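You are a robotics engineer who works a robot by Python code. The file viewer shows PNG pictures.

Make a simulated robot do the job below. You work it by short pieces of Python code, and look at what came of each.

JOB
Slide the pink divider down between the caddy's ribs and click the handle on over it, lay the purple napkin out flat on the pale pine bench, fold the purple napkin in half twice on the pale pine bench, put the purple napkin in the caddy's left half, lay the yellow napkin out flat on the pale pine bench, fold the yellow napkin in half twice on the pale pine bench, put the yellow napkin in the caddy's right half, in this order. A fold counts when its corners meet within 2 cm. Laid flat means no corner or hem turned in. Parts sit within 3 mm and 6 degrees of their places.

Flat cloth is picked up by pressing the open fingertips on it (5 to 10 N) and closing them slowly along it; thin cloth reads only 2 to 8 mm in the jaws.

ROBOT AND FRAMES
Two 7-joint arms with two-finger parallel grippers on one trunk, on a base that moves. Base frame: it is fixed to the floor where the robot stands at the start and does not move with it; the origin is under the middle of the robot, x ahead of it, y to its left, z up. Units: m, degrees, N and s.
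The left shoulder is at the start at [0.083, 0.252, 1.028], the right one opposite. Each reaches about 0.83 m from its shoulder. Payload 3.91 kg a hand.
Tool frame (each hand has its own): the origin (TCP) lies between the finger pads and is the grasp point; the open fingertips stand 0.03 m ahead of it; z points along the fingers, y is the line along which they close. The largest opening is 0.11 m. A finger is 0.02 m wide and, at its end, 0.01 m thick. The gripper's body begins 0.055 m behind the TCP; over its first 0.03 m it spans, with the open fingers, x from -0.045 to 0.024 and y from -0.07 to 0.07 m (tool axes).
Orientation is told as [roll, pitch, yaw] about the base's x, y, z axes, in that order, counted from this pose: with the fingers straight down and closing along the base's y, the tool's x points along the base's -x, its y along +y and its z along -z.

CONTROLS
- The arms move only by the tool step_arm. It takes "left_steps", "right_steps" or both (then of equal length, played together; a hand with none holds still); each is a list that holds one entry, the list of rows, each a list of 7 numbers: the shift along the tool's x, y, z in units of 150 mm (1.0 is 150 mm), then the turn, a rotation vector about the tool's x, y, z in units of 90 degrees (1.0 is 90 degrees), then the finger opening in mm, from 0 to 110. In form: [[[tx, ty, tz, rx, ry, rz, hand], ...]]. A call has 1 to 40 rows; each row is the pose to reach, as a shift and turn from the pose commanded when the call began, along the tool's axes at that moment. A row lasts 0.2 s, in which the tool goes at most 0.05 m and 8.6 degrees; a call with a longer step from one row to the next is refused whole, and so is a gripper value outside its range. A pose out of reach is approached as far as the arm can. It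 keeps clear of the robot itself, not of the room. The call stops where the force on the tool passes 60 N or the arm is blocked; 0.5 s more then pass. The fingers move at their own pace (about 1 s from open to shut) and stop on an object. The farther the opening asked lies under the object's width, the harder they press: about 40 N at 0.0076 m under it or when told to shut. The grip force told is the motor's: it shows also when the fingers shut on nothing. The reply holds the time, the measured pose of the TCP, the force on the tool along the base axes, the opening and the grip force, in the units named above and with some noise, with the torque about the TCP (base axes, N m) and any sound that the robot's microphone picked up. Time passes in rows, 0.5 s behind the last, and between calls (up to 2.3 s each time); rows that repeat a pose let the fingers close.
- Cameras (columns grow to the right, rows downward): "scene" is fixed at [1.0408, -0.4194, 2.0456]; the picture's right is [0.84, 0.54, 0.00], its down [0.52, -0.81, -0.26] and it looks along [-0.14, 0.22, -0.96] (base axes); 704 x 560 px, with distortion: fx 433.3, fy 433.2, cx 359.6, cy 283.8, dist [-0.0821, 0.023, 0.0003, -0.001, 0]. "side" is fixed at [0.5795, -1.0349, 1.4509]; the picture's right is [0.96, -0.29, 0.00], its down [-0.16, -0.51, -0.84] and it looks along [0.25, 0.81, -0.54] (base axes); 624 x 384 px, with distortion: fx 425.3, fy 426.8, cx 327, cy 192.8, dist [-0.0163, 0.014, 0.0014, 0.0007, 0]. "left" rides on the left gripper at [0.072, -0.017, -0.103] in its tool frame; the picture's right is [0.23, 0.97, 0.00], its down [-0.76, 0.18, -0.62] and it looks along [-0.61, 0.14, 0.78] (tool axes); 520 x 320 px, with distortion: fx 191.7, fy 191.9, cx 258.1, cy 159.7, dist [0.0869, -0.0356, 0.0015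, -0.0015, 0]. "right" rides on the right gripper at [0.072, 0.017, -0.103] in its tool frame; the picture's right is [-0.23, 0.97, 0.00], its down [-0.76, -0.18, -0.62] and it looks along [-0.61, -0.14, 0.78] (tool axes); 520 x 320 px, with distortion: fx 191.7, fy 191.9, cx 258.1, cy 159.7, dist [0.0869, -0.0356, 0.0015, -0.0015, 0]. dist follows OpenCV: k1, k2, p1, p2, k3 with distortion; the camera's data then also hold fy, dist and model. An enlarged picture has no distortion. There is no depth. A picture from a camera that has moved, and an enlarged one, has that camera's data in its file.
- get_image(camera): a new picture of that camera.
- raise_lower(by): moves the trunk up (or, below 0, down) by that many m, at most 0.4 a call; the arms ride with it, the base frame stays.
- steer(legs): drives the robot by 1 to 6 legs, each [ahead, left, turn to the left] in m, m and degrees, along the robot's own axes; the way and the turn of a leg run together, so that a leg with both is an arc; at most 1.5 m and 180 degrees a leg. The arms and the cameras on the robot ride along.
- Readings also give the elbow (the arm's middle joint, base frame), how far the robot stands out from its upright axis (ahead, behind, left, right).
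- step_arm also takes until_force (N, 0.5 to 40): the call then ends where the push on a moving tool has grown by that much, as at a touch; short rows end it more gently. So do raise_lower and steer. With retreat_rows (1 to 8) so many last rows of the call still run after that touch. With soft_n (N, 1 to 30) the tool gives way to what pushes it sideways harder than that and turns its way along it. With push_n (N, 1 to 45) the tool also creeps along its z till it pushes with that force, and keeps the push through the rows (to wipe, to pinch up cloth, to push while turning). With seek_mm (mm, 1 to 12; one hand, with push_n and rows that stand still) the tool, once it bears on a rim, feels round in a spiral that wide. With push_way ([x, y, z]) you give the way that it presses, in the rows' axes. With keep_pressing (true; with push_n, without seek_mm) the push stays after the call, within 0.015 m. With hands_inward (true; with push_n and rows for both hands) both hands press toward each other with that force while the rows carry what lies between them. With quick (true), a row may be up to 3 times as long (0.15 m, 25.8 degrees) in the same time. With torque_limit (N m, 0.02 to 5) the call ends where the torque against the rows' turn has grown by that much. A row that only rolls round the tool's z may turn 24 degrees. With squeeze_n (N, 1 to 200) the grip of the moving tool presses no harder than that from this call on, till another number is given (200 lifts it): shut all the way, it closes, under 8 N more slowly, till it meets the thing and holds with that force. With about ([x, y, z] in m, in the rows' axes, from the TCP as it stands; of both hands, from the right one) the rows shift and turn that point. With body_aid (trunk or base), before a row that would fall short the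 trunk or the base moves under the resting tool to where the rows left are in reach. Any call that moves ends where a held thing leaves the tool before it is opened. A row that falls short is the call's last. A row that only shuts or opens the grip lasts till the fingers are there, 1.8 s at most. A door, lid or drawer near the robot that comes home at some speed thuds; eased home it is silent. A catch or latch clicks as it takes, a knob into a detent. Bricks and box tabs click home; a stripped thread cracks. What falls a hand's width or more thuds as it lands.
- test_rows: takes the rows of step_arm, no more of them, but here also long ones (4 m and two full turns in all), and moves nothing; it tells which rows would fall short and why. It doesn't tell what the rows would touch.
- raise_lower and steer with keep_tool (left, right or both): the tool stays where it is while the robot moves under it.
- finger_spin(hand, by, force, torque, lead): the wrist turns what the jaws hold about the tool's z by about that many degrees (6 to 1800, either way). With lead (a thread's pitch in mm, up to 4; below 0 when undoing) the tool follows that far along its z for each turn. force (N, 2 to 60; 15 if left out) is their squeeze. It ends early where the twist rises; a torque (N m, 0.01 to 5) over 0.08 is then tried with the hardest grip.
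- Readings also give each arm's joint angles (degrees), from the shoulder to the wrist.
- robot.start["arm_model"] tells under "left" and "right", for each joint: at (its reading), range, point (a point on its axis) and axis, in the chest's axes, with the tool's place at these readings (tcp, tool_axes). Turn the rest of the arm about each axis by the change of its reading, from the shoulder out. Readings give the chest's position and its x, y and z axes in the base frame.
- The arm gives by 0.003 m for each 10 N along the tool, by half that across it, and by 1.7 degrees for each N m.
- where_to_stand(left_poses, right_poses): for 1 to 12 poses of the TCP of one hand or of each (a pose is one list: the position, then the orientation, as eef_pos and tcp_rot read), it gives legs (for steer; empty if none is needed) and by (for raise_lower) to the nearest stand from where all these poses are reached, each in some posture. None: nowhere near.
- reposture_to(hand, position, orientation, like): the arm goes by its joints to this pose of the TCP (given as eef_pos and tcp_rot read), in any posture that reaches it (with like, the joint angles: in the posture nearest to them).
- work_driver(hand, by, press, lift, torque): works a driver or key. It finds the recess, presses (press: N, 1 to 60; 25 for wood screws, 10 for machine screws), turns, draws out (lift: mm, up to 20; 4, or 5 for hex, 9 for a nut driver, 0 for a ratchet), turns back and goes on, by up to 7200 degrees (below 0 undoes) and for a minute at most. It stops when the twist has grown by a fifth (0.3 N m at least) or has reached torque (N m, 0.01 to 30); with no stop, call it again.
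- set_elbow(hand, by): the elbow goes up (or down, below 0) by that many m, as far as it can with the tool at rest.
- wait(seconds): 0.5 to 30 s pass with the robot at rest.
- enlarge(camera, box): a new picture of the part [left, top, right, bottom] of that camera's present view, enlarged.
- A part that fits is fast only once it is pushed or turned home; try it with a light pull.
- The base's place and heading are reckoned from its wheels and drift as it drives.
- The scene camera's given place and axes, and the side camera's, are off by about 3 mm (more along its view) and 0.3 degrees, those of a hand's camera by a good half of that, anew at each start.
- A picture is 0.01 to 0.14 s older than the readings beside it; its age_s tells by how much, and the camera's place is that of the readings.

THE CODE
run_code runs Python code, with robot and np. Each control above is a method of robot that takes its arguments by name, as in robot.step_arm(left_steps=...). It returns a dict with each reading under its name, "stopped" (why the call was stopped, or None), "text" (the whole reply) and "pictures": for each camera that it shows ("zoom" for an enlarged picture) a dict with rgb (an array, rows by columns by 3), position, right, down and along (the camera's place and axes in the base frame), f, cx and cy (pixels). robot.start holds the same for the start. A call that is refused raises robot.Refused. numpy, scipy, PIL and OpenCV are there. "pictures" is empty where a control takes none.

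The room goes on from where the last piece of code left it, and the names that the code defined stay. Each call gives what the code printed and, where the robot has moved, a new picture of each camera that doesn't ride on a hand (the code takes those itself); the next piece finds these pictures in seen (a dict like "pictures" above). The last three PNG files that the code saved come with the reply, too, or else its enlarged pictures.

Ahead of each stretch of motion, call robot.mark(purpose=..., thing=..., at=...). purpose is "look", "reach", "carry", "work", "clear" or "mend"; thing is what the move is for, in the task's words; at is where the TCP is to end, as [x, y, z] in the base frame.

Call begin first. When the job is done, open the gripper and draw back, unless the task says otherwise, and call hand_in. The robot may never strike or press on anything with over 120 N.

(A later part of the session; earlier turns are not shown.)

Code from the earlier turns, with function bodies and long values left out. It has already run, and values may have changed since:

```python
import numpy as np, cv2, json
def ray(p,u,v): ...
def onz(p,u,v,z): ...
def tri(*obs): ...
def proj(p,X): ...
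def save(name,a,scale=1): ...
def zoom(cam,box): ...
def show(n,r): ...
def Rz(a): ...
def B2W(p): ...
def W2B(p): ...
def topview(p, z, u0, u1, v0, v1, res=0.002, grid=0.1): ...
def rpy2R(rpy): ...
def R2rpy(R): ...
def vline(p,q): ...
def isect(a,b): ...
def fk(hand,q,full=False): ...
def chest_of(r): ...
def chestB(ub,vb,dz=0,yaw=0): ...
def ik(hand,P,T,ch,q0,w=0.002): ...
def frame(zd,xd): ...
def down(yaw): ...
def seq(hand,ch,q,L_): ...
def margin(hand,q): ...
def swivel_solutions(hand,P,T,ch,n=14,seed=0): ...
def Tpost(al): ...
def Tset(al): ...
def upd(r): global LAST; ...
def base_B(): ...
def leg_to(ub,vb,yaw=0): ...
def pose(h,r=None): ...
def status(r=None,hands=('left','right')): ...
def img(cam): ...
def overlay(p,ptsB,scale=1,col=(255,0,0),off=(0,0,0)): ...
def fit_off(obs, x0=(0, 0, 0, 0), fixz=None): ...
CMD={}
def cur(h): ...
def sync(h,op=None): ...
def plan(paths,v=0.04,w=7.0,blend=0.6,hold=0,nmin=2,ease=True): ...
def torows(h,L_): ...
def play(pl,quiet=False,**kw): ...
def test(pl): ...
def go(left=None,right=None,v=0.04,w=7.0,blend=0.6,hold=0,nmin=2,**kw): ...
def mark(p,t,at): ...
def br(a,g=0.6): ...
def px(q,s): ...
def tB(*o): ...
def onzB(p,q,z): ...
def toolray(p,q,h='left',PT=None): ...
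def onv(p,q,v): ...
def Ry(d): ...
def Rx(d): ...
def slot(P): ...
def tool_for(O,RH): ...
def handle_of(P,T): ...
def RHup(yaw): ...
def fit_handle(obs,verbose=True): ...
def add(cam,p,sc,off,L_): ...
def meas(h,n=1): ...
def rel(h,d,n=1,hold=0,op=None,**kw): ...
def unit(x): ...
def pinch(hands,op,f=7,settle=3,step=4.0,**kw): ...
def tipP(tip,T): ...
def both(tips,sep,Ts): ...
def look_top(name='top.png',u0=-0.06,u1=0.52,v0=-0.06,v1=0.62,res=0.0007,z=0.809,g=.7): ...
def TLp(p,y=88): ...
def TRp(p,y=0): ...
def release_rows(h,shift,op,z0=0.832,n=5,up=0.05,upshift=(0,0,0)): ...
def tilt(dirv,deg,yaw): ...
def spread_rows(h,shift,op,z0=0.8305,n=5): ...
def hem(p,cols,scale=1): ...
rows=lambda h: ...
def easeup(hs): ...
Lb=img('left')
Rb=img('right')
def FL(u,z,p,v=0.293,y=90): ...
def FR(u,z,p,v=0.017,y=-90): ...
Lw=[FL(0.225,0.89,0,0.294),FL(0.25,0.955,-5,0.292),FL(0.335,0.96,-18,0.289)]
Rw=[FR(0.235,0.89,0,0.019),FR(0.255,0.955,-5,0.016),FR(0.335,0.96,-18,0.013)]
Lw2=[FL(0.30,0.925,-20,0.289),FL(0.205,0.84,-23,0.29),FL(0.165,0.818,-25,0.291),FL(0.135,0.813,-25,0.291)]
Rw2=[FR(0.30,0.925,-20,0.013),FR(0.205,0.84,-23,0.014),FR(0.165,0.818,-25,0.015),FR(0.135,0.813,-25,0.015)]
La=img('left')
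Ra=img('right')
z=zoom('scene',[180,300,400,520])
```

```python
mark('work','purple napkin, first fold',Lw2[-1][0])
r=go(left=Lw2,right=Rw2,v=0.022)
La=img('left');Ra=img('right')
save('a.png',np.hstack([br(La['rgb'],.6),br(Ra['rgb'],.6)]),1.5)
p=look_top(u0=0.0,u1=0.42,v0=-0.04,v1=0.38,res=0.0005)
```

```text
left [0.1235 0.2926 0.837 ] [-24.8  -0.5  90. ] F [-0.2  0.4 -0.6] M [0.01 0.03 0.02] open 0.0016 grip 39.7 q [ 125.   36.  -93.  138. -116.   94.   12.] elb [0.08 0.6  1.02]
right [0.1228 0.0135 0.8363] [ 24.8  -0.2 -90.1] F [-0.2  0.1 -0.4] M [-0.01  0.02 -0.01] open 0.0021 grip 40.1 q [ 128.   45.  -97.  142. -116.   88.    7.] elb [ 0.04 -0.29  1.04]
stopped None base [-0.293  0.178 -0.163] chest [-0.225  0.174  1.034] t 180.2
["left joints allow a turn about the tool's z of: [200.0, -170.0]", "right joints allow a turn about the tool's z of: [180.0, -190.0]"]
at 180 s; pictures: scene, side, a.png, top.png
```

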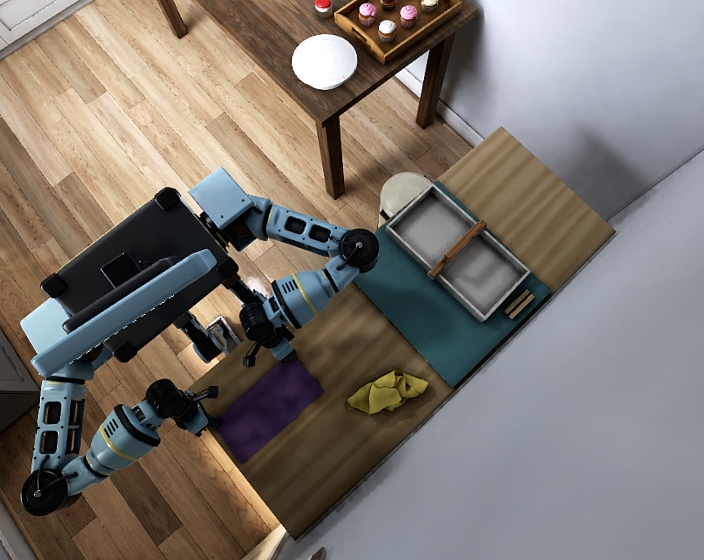

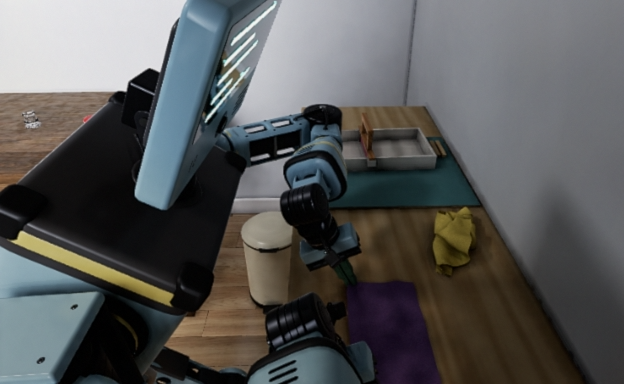

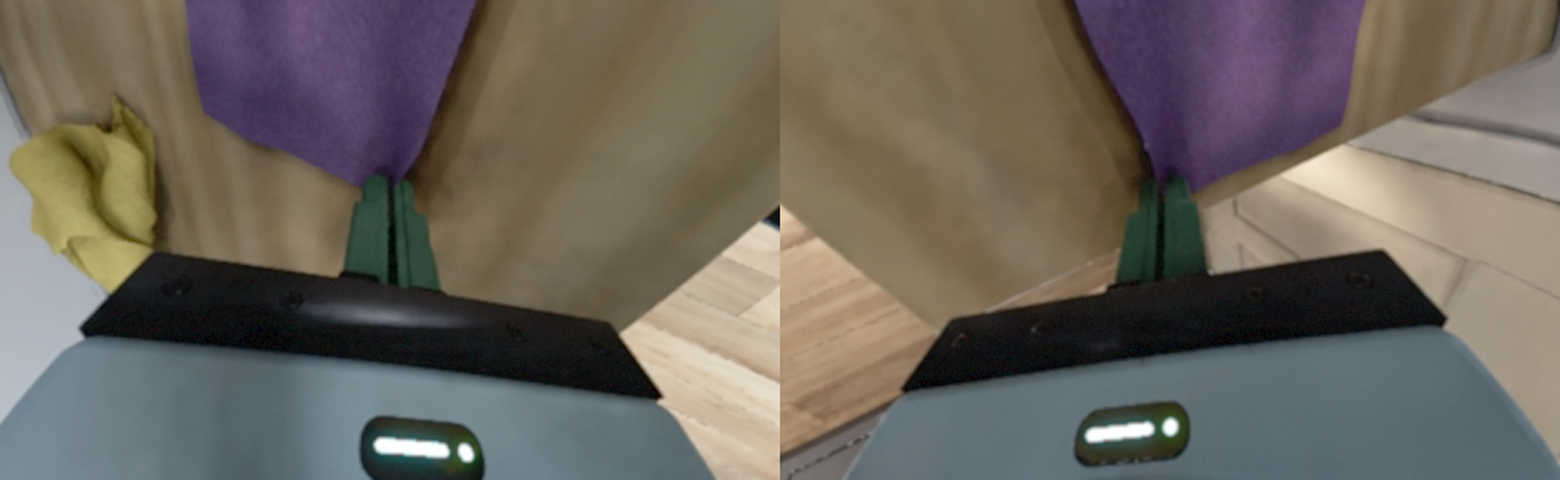

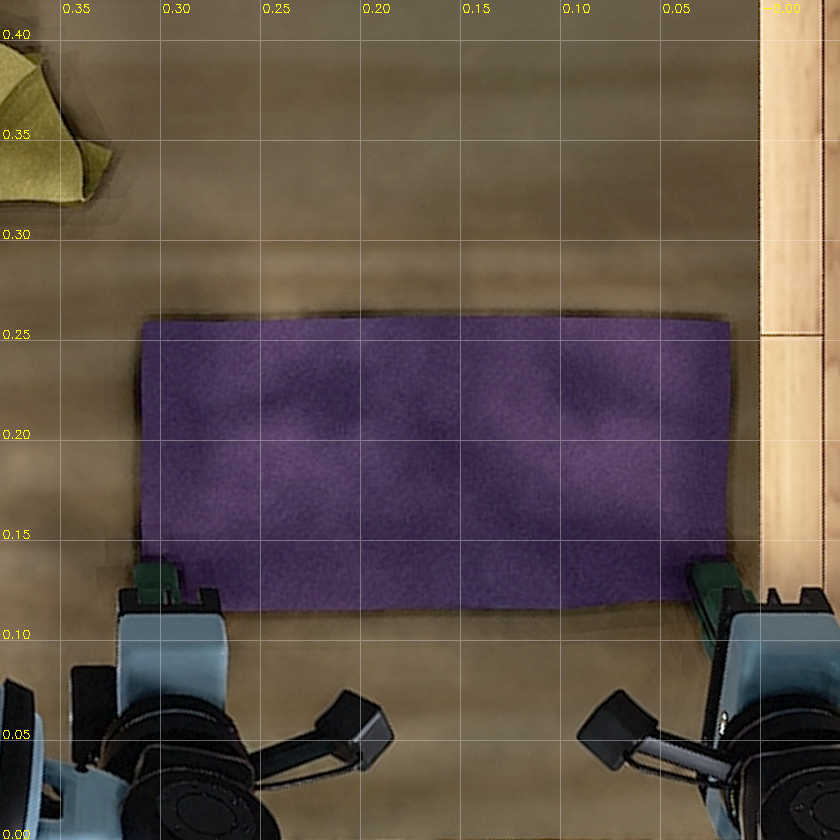

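```python
def tipw(tip,T,o): return (tipP(tip,T),T,o)
def relrows(h,back,T_end,op=20):
    """open a little, slip off the crease backwards; back: unit vector"""
    P,T,_=cur(h);tip=P+0.03*T[:,2];b=np.array(back,float)
    rows=[tipw(tip+[0,0,0.001],T,8),tipw(tip+[0,0,0.002],T,14),tipw(tip+[0,0,0.003],T,op),tipw(tip+[0,0,0.003],T,op)]
    return rows
def seqplan(*pls):
    out={}
    for pl in pls:
        for h,L_ in pl.items(): out.setdefault(h,[]).extend(L_)
    return out
def plan_from(start,paths,**kw):
    old=dict(CMD)
    for h in start: CMD[h]=start[h][-1]
    try: return plan(paths,**kw)
    finally: CMD.update(old)
A_={h:relrows(h,(-1,0,0),None) for h in ('left','right')}
TLn=down(0);TRf=down(-180)
Lw=[tipw([0.118,0.291,0.826],Ry(-20)@down(90),20),tipw([0.110,0.285,0.85],Ry(-10)@down(86),30),tipw([0.12,0.22,0.86],down(45),42),([0.129,0.151,0.866],TLn,42)]
Rw=[tipw([0.118,0.015,0.826],Ry(-20)@down(-90),20),tipw([0.115,0.017,0.85],Ry(-10)@down(-94),30),tipw([0.23,0.06,0.86],down(-135),42),([0.257,0.151,0.866],TRf,42)]
B_=plan_from(A_,{'left':Lw,'right':Rw},v=[0.012,0.02,0.035,0.03],w=7.5)
pl=seqplan(A_,B_);test(pl)
# look ahead: second fold path
def GL(u,v,z,p,y=0): T=Rx(p)@down(y);return (tipP([u,v,z],T),T,0)
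print(np.round((Rx(20)@down(0))[:,2],2))
def fold2(un,uf,v0,yl=0,yr=-180,vend=0.06):
    ws=[(v0+0.005,0.89,0),(v0+0.03,0.955,5),(vend+0.195,0.96,18),(vend+0.165,0.925,20),(vend+0.07,0.84,23),(vend+0.03,0.82,25),(vend,0.815,25)]
    return [GL(un,v,z,p,yl) for v,z,p in ws],[GL(uf,v,z,p,yr) for v,z,p in ws]
L2,R2=fold2(0.129,0.257,0.151)
C_={'left':[pl['left'][-1],([0.129,0.151,0.831],TLn,0)]+L2,'right':[pl['right'][-1],([0.257,0.151,0.831],TRf,0)]+R2}
C_={h:[(np.array(P,float),T,o) for P,T,o in [pl[h][10],pl[h][15]]+C_[h]] for h in C_}
test(C_)
```

```text
21 rows: every row is in reach
[ 0.    0.34 -0.94]
11 rows: left hand would fall short: row 10, 11 (row 10: the arm would meet the robot's body; short by 0.021 m and 1.0 degrees; no clear posture reaches the last pose from here; it does with the base -0.071 m ahead and -0.071 to the left; with body_aid the robot looks for a place from which the rows are in reach)
at 180 s; pictures: scene, side
```

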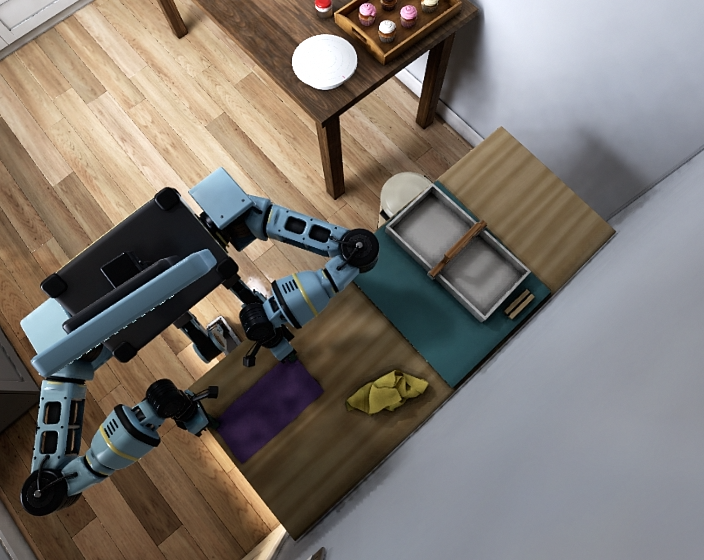

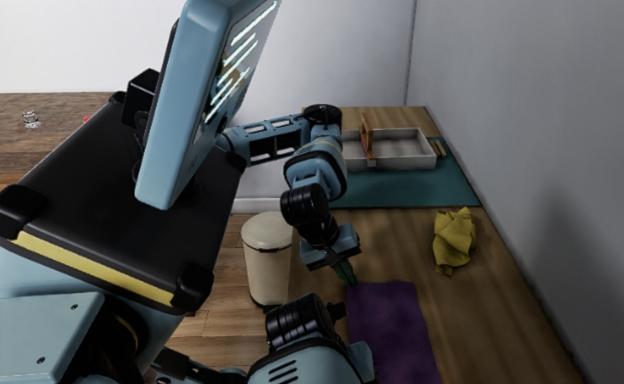

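```python
for vend in (0.11,0.13,0.15):
    L2,R2=fold2(0.129,0.257,0.151,vend=vend)
    L2.append(GL(0.129,vend-0.025,0.845,10,0));R2.append(GL(0.257,vend-0.025,0.845,10,-180))
    C_={'left':[pl['left'][-1],([0.129,0.151,0.831],TLn,0)]+L2,'right':[pl['right'][-1],([0.257,0.151,0.831],TRf,0)]+R2}
    C_={h:[(np.array(P,float),T,o) for P,T,o in [pl[h][10],pl[h][15]]+C_[h]] for h in C_}
    test(C_)
```

```text
12 rows: every row is in reach
12 rows: every row is in reach
12 rows: right hand would fall short: row 7 (row 7: the arm would meet the robot's body; short by 0.009 m and 1.0 degrees; another posture of the arm reaches the last pose; with body_aid the robot looks for a place from which the rows are in reach)
at 180 s; pictures: scene, side
```

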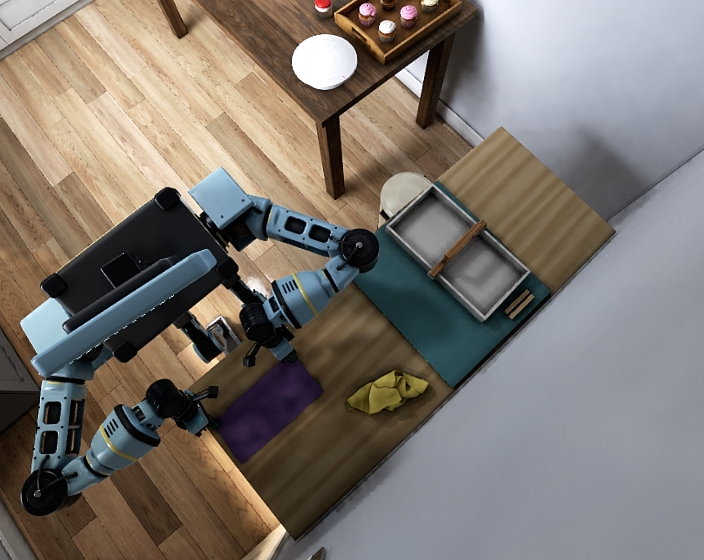

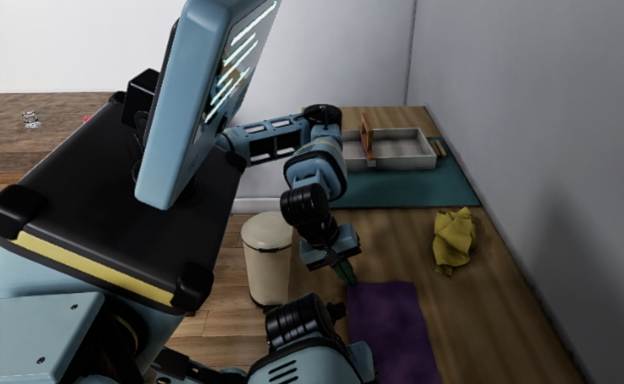

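```python
mark('clear','purple napkin',Lw[1][0])
n1=4+6
r=play({h:pl[h][:] for h in pl} if False else {h:pl[h][:4] for h in pl},quiet=True)
mark('reach','purple napkin',[0.129,0.151,0.866])
r=play({h:pl[h][4:] for h in pl})
La=img('left');Ra=img('right')
save('L.png',br(La['rgb'],.6),2);save('R.png',br(Ra['rgb'],.6),2)
p=look_top(u0=0.0,u1=0.42,v0=-0.04,v1=0.38,res=0.0005)
```

```text
left [0.1302 0.1532 0.862 ] [0.7 0.1 0.2] F [-0.7  0.  -0.9] M [0.01 0.   0.  ] open 0.0415 grip 0.1 q [125.  10. -85. 105. -88.  95. -86.] elb [0.12 0.46 1.03]
right [0.2569 0.1487 0.8623] [  0.   -0.1 179.9] F [-0.4 -0.1 -0.3] M [ 0.02 -0.   -0.03] open 0.0415 grip 0.1 q [130.  14. -92.  83. -84.  90.  69.] elb [ 0.12 -0.13  1.05]
stopped None base [-0.293  0.178 -0.163] chest [-0.226  0.174  1.032] t 185.7
["left joints allow a turn about the tool's z of: [80.0, -260.0]", "right joints allow a turn about the tool's z of: [100.0, -240.0]"]
at 186 s; pictures: scene, side, L.png, R.png, top.png
```

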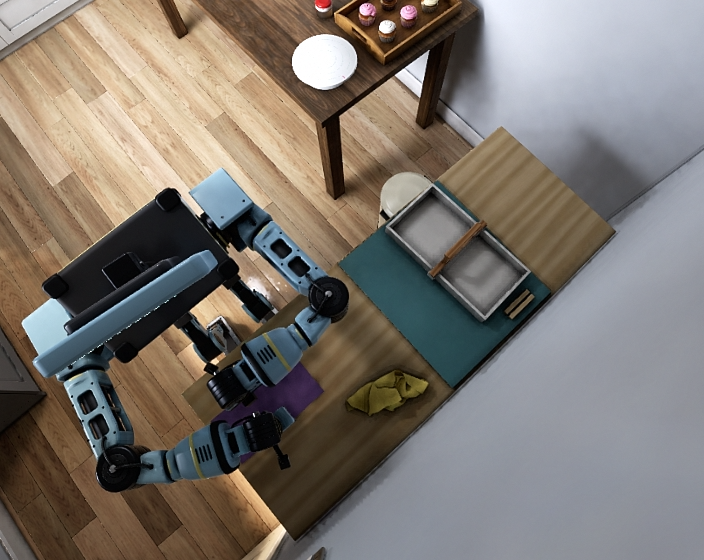

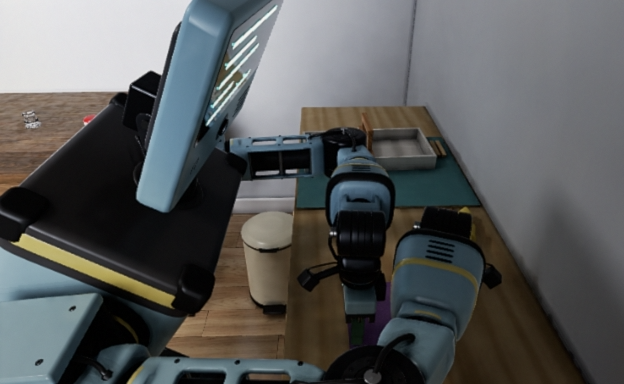

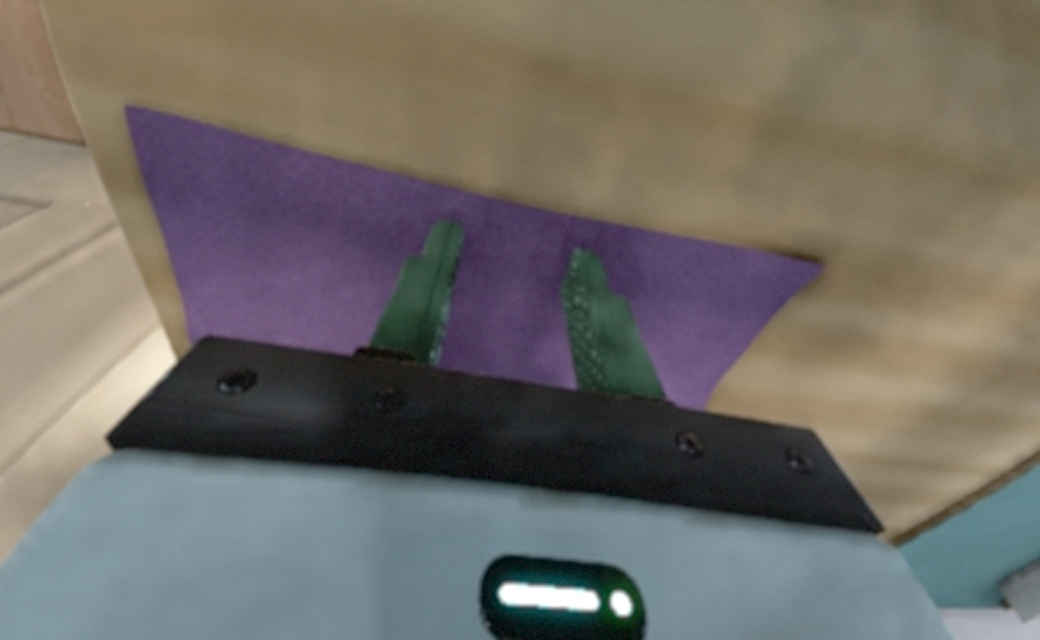

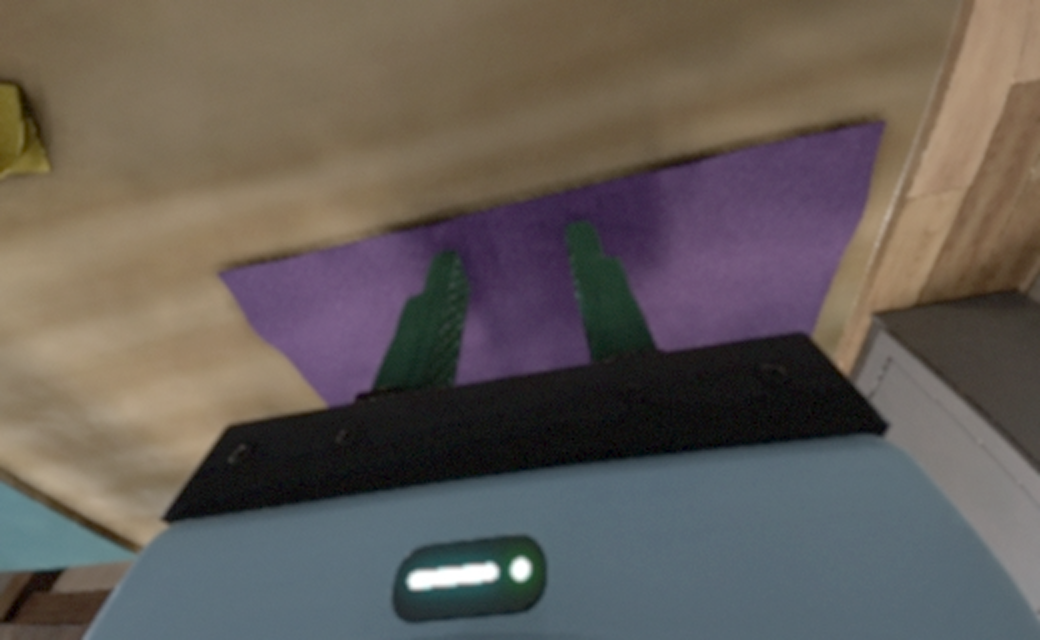

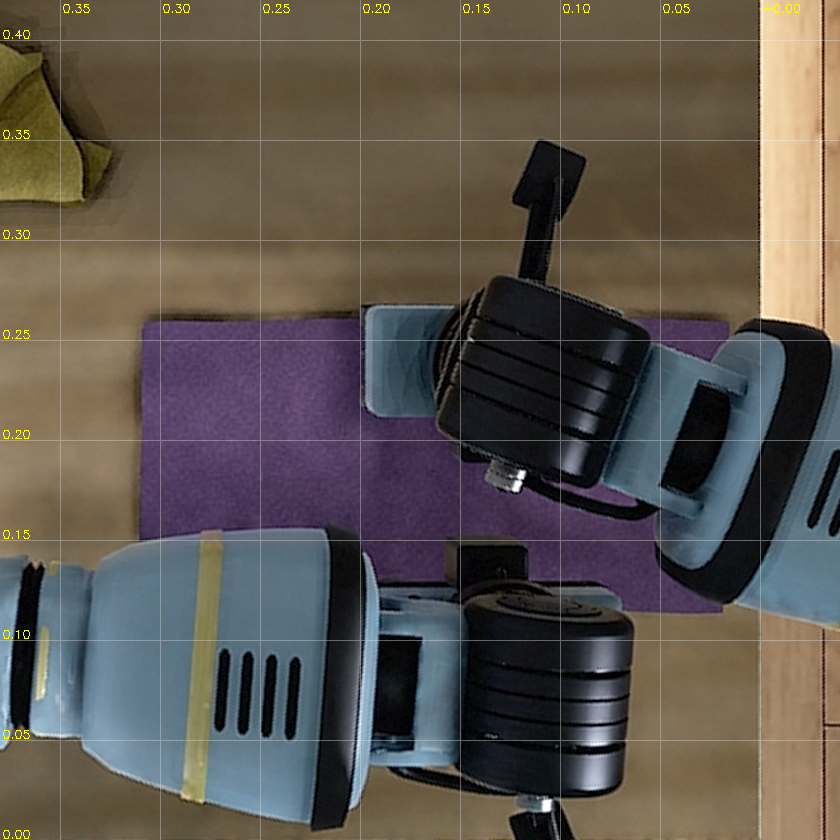

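```python
for nm,p_,qs in (('L',La,[(126,104),(824,264),(520,205)]),('R',Ra,[(220,272),(884,121),(520,201)])):
    for z in (0.802,0.806):
        c=np.array([onzB(p_,px(q,2),z) for q in qs]);print(nm,z,np.round(c,4).tolist(),'mid',np.round((c[0]+c[1])/2,4),'len',round(float(np.linalg.norm(c[0]-c[1])),4))
z1=zoom('right',[90,110,200,180]);z2=zoom('right',[380,40,470,120])
save('z.png',np.hstack([cv2.resize(br(z1['rgb'],.6),(600,400)),cv2.resize(br(z2['rgb'],.6),(500,400))]))
```

```text
L 0.802 [[0.1161, 0.0072, 0.802], [0.1156, 0.2982, 0.802], [0.1187, 0.1514, 0.802]] mid [0.1159 0.1527 0.802 ] len 0.291
L 0.806 [[0.1146, 0.0103, 0.806], [0.1141, 0.2941, 0.806], [0.1172, 0.151, 0.806]] mid [0.1144 0.1522 0.806 ] len 0.2838
R 0.802 [[0.264, 0.2941, 0.802], [0.2642, 0.0088, 0.802], [0.2669, 0.1469, 0.802]] mid [0.2641 0.1514 0.802 ] len 0.2853
R 0.806 [[0.2656, 0.2901, 0.806], [0.2658, 0.0118, 0.806], [0.2685, 0.1466, 0.806]] mid [0.2657 0.151  0.806 ] len 0.2783
at 186 s; pictures: z.png
```

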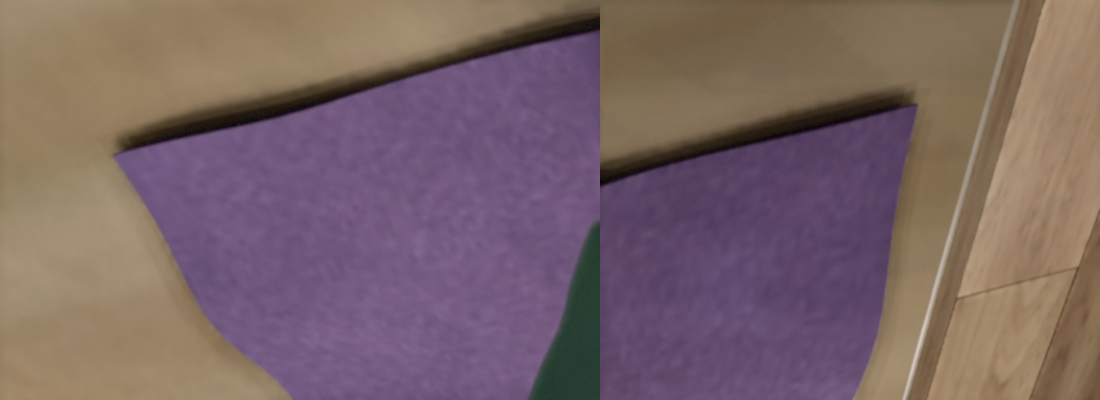

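```python
mark('reach','purple napkin',[0.128,0.152,0.831])
go(left=[([0.128,0.152,0.840],TLn,43)],right=[([0.2565,0.1515,0.840],TRf,43)],v=0.02,quiet=True)
rows=lambda h:[(cur(h)[0],cur(h)[1],float(o)) for o in [43]*4+[39,35,31,27,23,19,16,13]]
r=play({h:rows(h) for h in ('left','right')},push_n=7)
La=img('left');Ra=img('right')
zl=zoom('left',[190,60,330,150]);zr=zoom('right',[190,60,330,150])
save('a.png',np.hstack([br(La['rgb'],.6),br(Ra['rgb'],.6)]),1.5)
save('z.png',np.hstack([br(zl['rgb'],.6),br(zr['rgb'],.6)]),1.4)
```

```text
left [0.1288 0.1541 0.8317] [ 0.2 -0.1  0. ] F [-0.9 -0.8  6.8] M [-0.07 -0.05 -0.02] open 0.0125 grip 1.2 q [122.  11. -87. 106. -92.  93. -85.] elb [0.12 0.46 1.  ]
right [0.2579 0.1499 0.8312] [  -0.1    0.2 -180. ] F [-0.8 -0.9  7.5] M [-0.02  0.06 -0.02] open 0.0127 grip 1.9 q [128.  14. -95.  83. -86.  86.  69.] elb [ 0.12 -0.12  1.04]
stopped None base [-0.293  0.177 -0.163] chest [-0.225  0.174  1.031] t 191.0
["left joints allow a turn about the tool's z of: [80.0, -260.0]", "right joints allow a turn about the tool's z of: [100.0, -240.0]"]
at 191 s; pictures: scene, side, a.png, z.png
```

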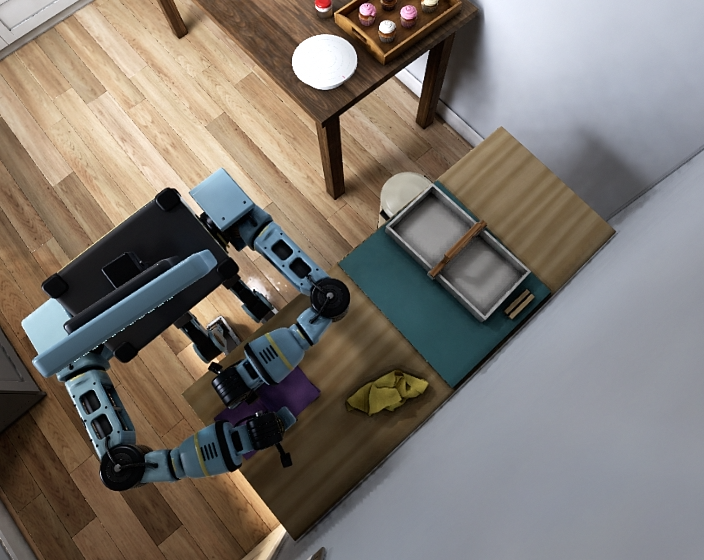

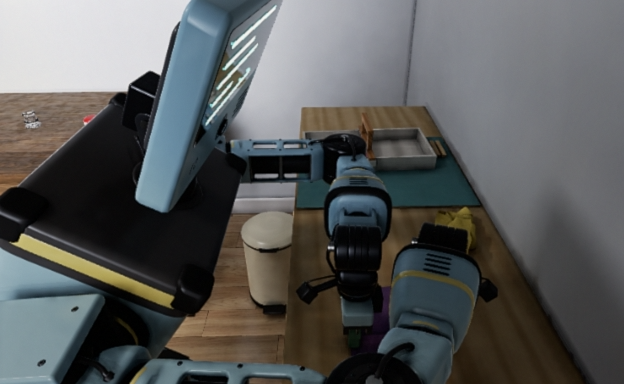

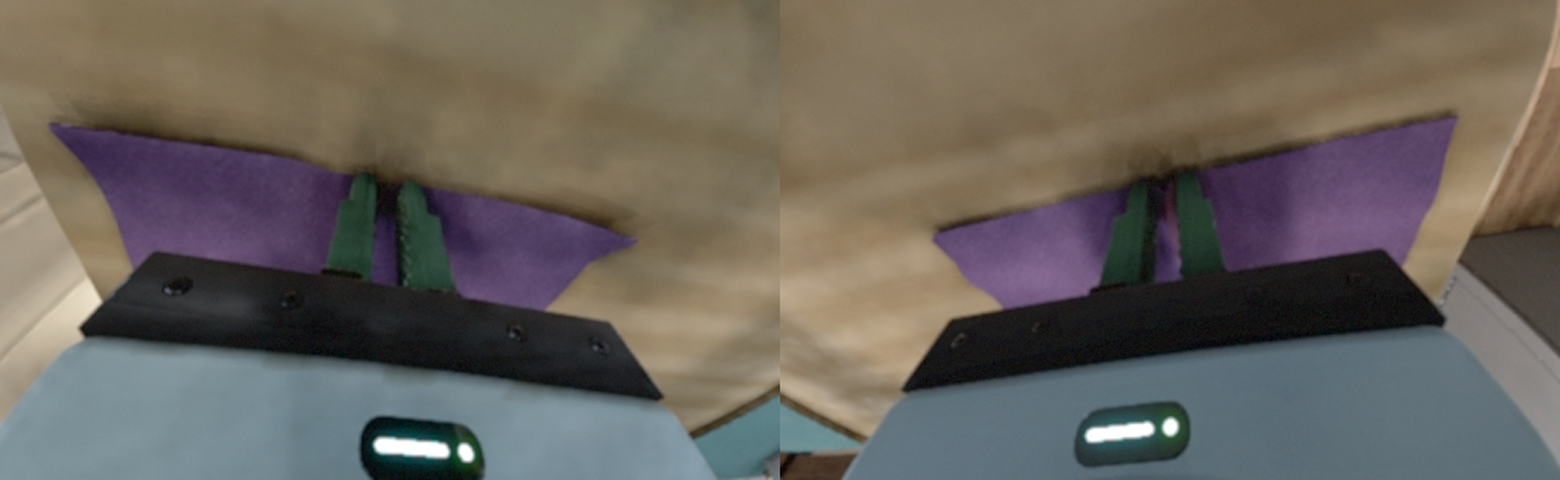

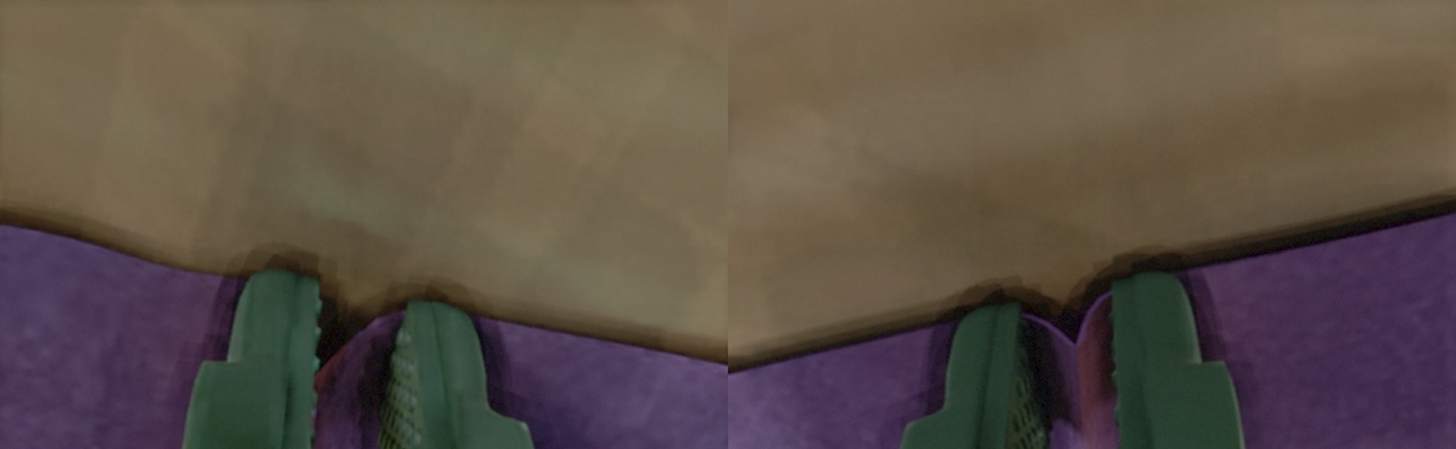

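```python
r=easeup(('left','right'))
Lb=img('left');Rb=img('right')
save('a.png',np.hstack([br(Lb['rgb'],.6),br(Rb['rgb'],.6)]),1.5)
zl=zoom('left',[190,60,330,150]);zr=zoom('right',[190,60,330,150])
save('z.png',np.hstack([br(zl['rgb'],.6),br(zr['rgb'],.6)]),1.4)
p=look_top(u0=0.0,u1=0.42,v0=-0.04,v1=0.38,res=0.0005)
```

```text
left [0.1275 0.1541 0.836 ] [ 0.4  0.  -0.1] F [ 0.9  0.8 -0.1] M [ 0.02  0.02 -0.04] open 0.0018 grip 31.6 q [123.  11. -87. 106. -91.  93. -86.] elb [0.12 0.46 1.01]
right [0.2588 0.1507 0.8338] [   0.2   -0.1 -180. ] F [-0.2  0.   0.3] M [0.03 0.02 0.04] open 0.0021 grip 39.8 q [129.  13. -95.  83. -86.  87.  69.] elb [ 0.12 -0.13  1.04]
stopped None base [-0.293  0.178 -0.163] chest [-0.226  0.175  1.031] t 192.0
["left joints allow a turn about the tool's z of: [80.0, -260.0]", "right joints allow a turn about the tool's z of: [100.0, -240.0]"]
at 192 s; pictures: scene, side, a.png, z.png, top.png
```

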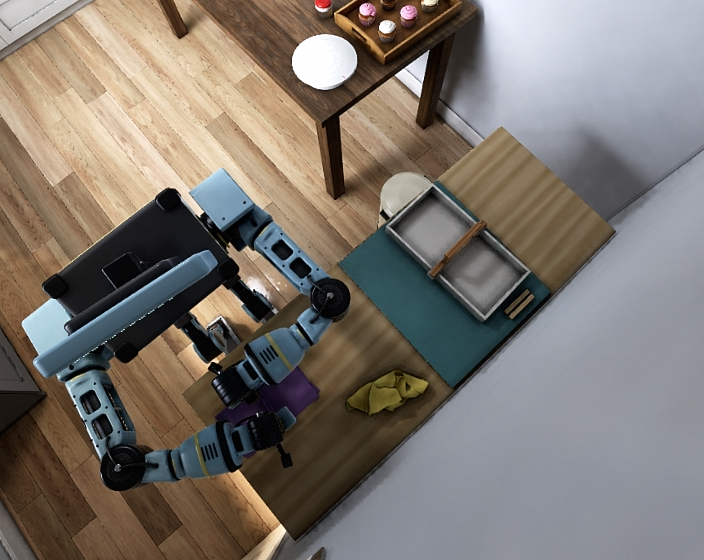

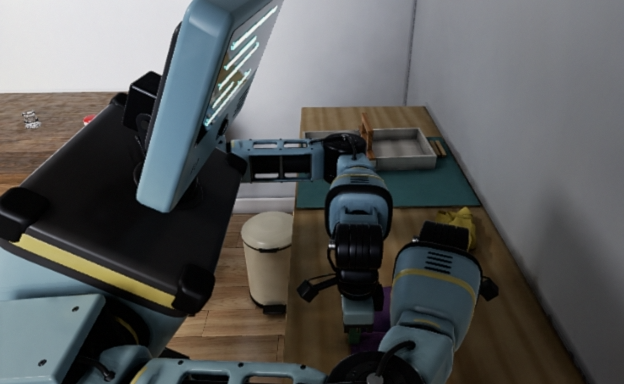

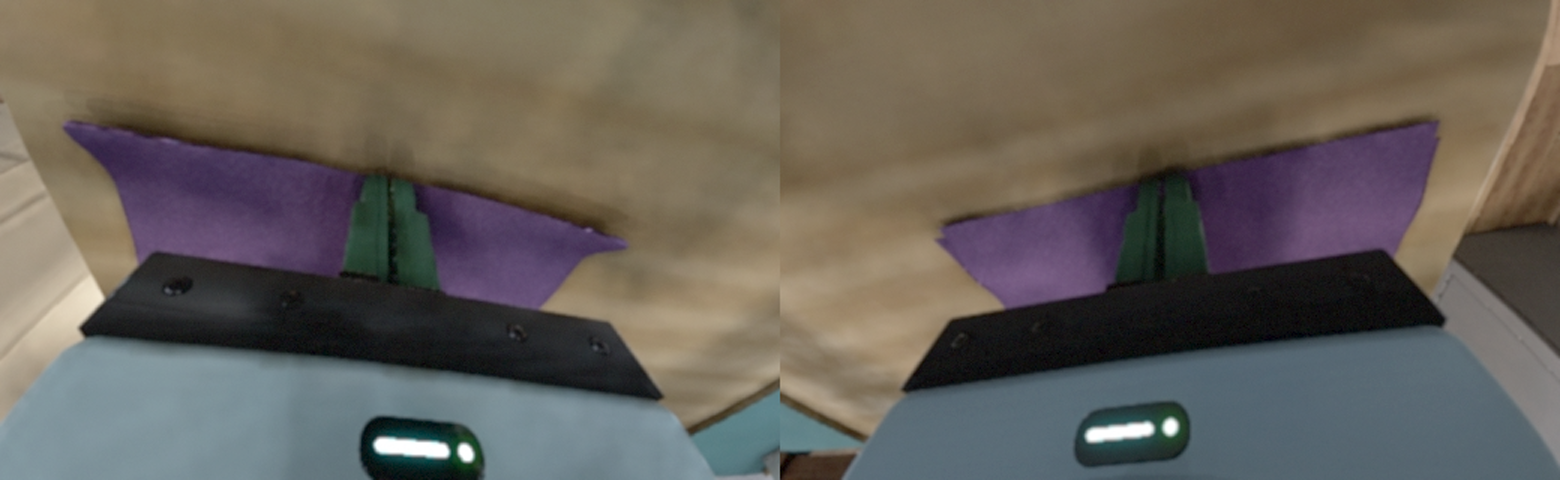

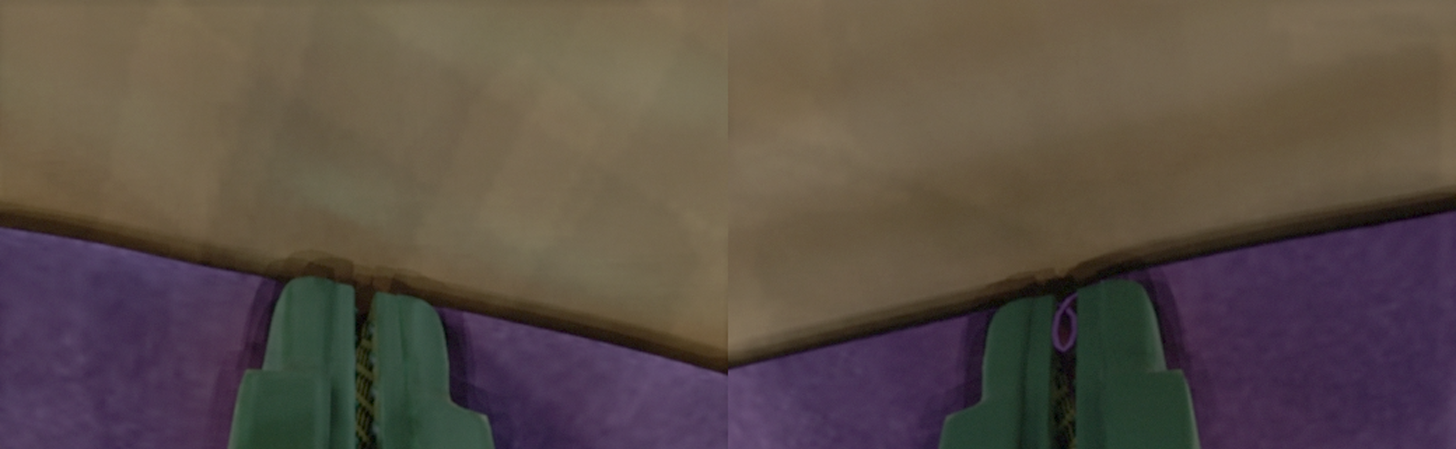

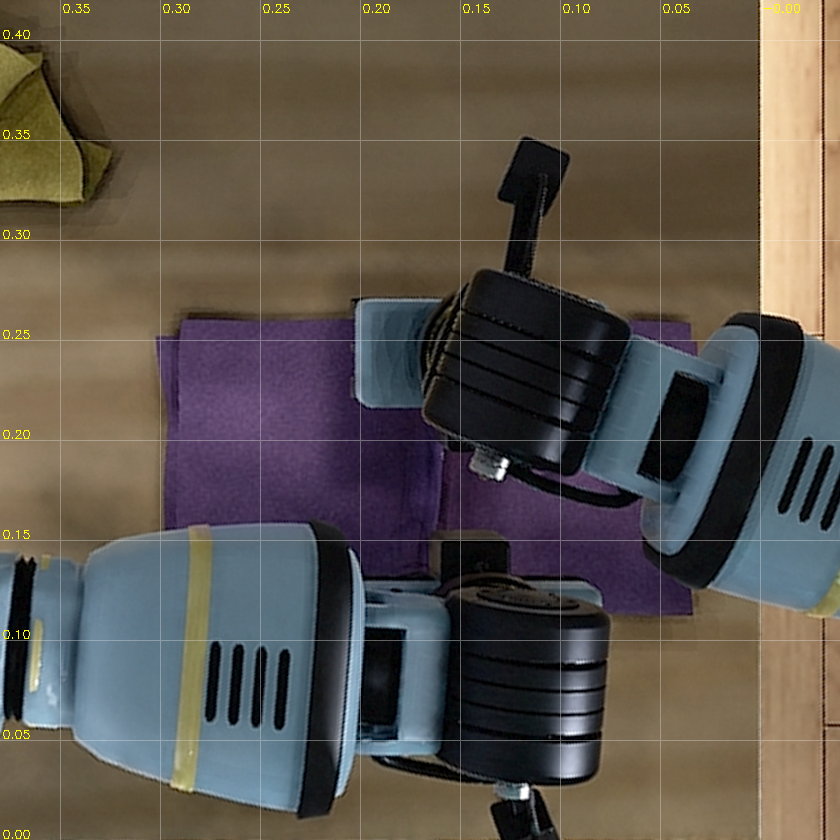

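```python
mark('work','purple napkin, second fold',[0.128,0.155,0.87])
r=go(left=[GL(0.1275,0.1545,0.845,0,0)],right=[GL(0.258,0.1515,0.845,0,-180)],v=0.015)
Lb=img('left');Rb=img('right')
save('a.png',np.hstack([br(Lb['rgb'],.6),br(Rb['rgb'],.6)]),1.5)
zl=zoom('left',[150,40,370,170]);zr=zoom('right',[150,40,370,170])
save('z.png',np.hstack([br(zl['rgb'],.5),br(zr['rgb'],.5)]),1.4)
p=look_top(u0=0.0,u1=0.42,v0=-0.04,v1=0.38,res=0.0005)
```

```text
left [0.1268 0.1555 0.8731] [-0.   0.3  0. ] F [ 3.1  0.6 -0.5] M [-0.   -0.07  0.  ] open 0.0018 grip 31.4 q [126.  11. -84. 106. -87.  96. -85.] elb [0.12 0.46 1.03]
right [0.2575 0.153  0.8739] [   0.2   -0.1 -180. ] F [-2.3 -0.4  0. ] M [-0.02  0.04  0.03] open 0.0021 grip 40.0 q [132.  13. -93.  82. -83.  90.  69.] elb [ 0.12 -0.12  1.06]
stopped None base [-0.293  0.177 -0.163] chest [-0.225  0.175  1.031] t 193.4
["left joints allow a turn about the tool's z of: [80.0, -260.0]", "right joints allow a turn about the tool's z of: [100.0, -240.0]"]
at 194 s; pictures: scene, side, a.png, z.png, top.png
```

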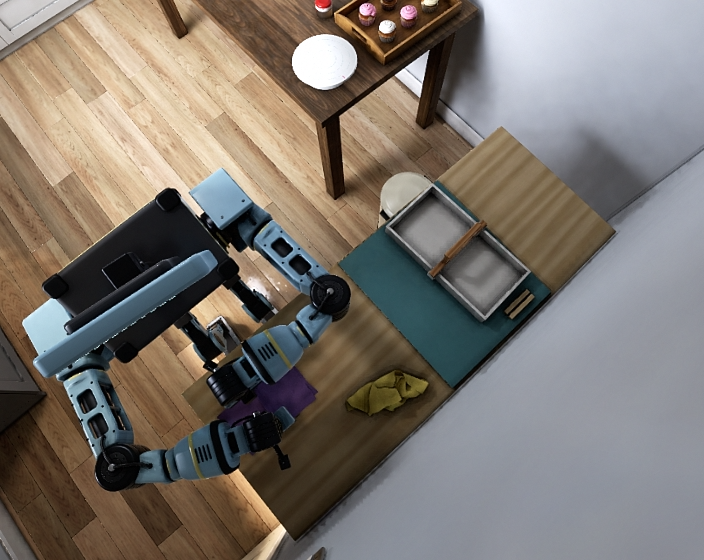

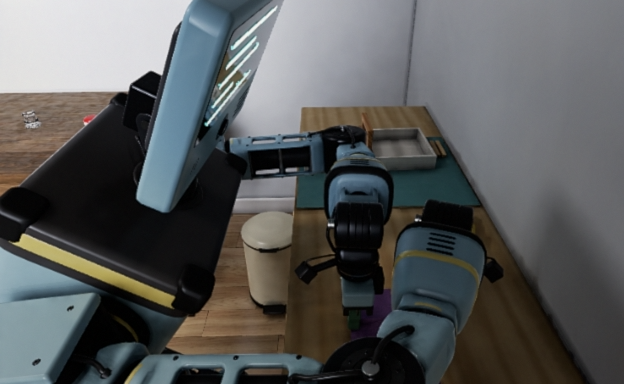

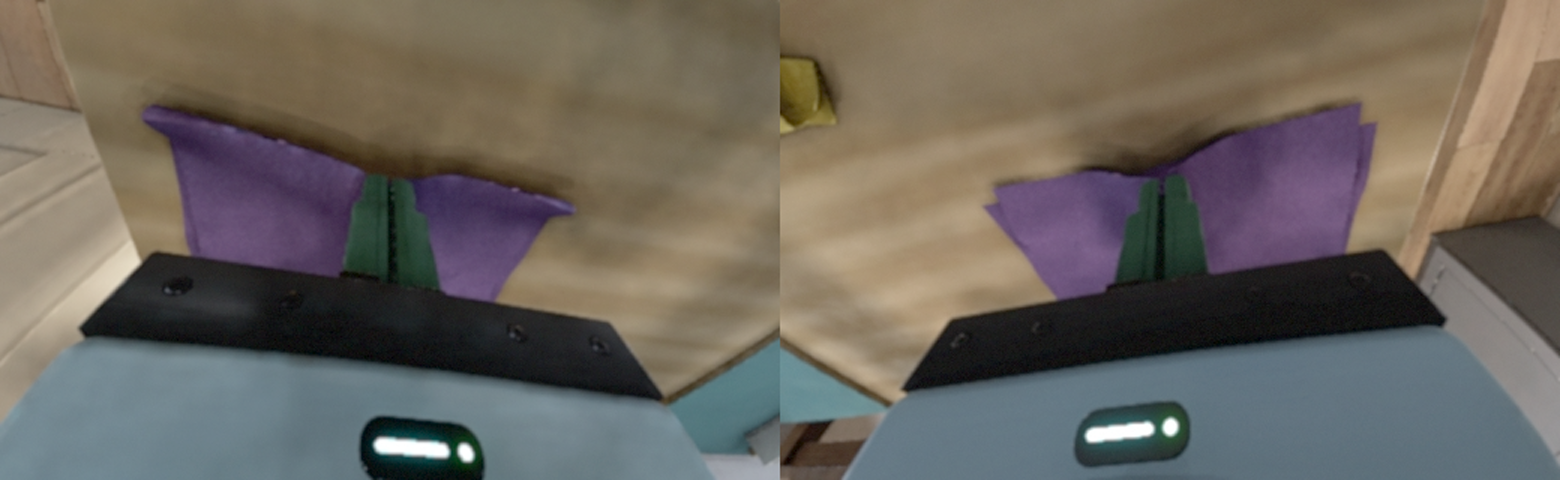

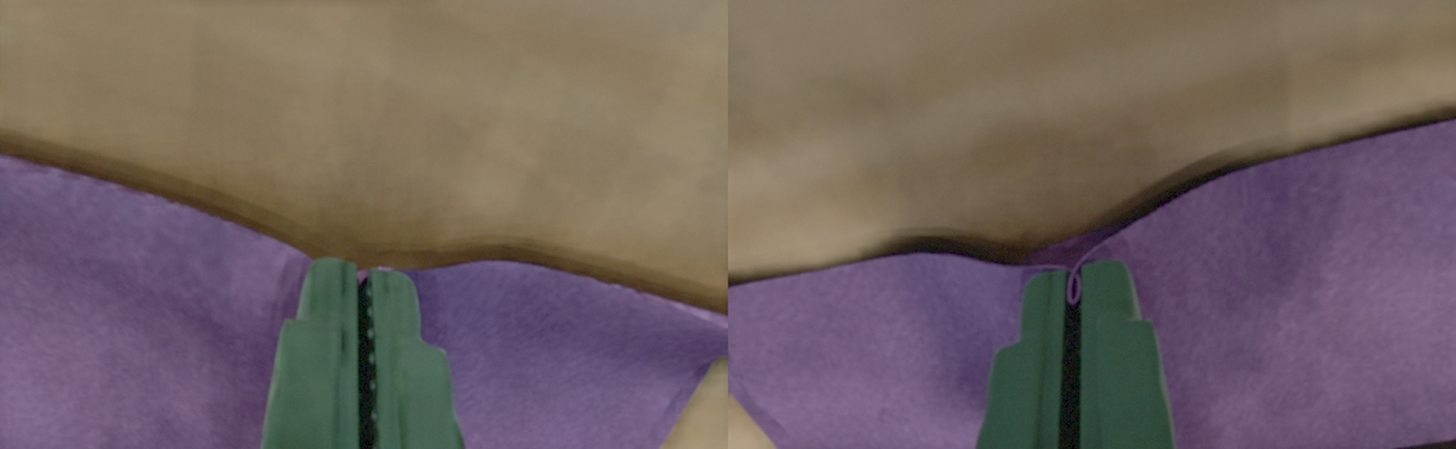

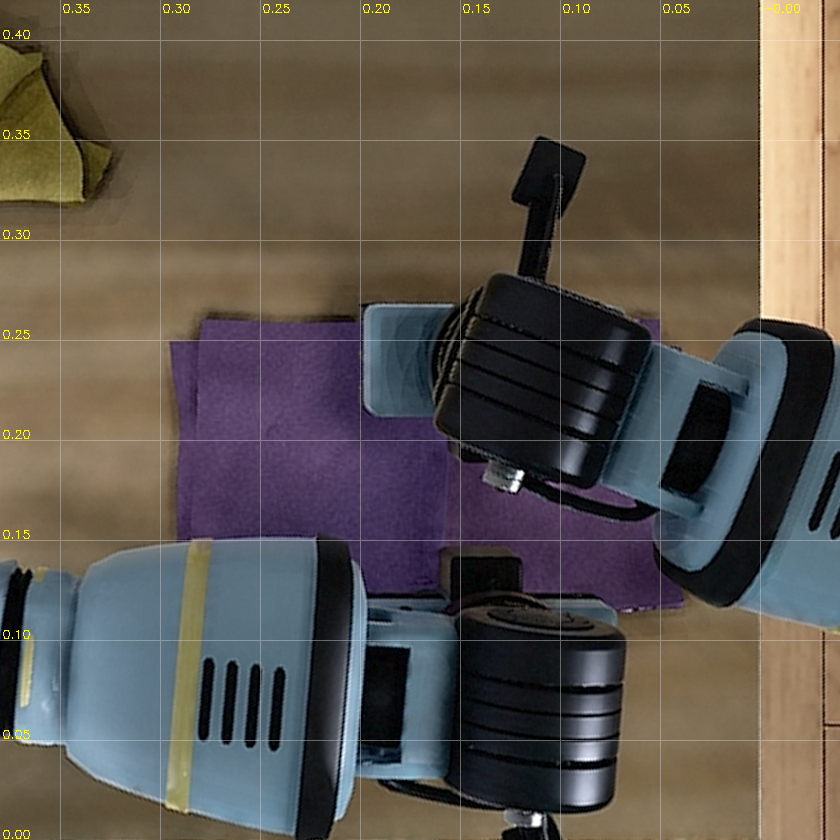

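```python
mark('mend','purple napkin',[0.128,0.152,0.831])
pl={}
for h,T,P0,P1 in (('left',TLn,[0.1275,0.153],[0.1285,0.152]),('right',TRf,[0.2565,0.151],[0.249,0.1515])):
    rows=[(np.r_[P0,z],T,0) for z in (0.866,0.853,0.841,0.834,0.8305)]
    rows+=[(np.r_[P0,0.8305],T,o) for o in (8,16,24,32,40,44,44)]
    rows+=[(np.r_[P0,0.836],T,44),(np.r_[P0,0.842],T,50),(np.r_[P1,0.843],T,54),(np.r_[P1,0.842],T,54)]
    pl[h]=rows
test(pl)
r=play(pl)
Lb=img('left');Rb=img('right')
save('a.png',np.hstack([br(Lb['rgb'],.6),br(Rb['rgb'],.6)]),1.5)
p=look_top(u0=0.0,u1=0.42,v0=-0.04,v1=0.38,res=0.0005)
```

```text
16 rows: every row is in reach
left [0.1284 0.1517 0.8386] [ 0.1  0.4 -0.2] F [0.2 0.3 1. ] M [-0.   -0.02  0.02] open 0.0542 grip 0.1 q [122.  11. -86. 106. -91.  94. -86.] elb [0.12 0.46 1.01]
right [0.2493 0.1503 0.839 ] [  0.4  -0.5 179.9] F [ 0.   0.3 -0.4] M [ 0.02 -0.06  0.  ] open 0.0541 grip 0.0 q [129.  14. -94.  85. -85.  88.  71.] elb [ 0.12 -0.13  1.04]
stopped None base [-0.293  0.177 -0.163] chest [-0.225  0.175  1.031] t 197.9
["left joints allow a turn about the tool's z of: [80.0, -260.0]", "right joints allow a turn about the tool's z of: [100.0, -240.0]"]
at 198 s; pictures: scene, side, a.png, top.png
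```

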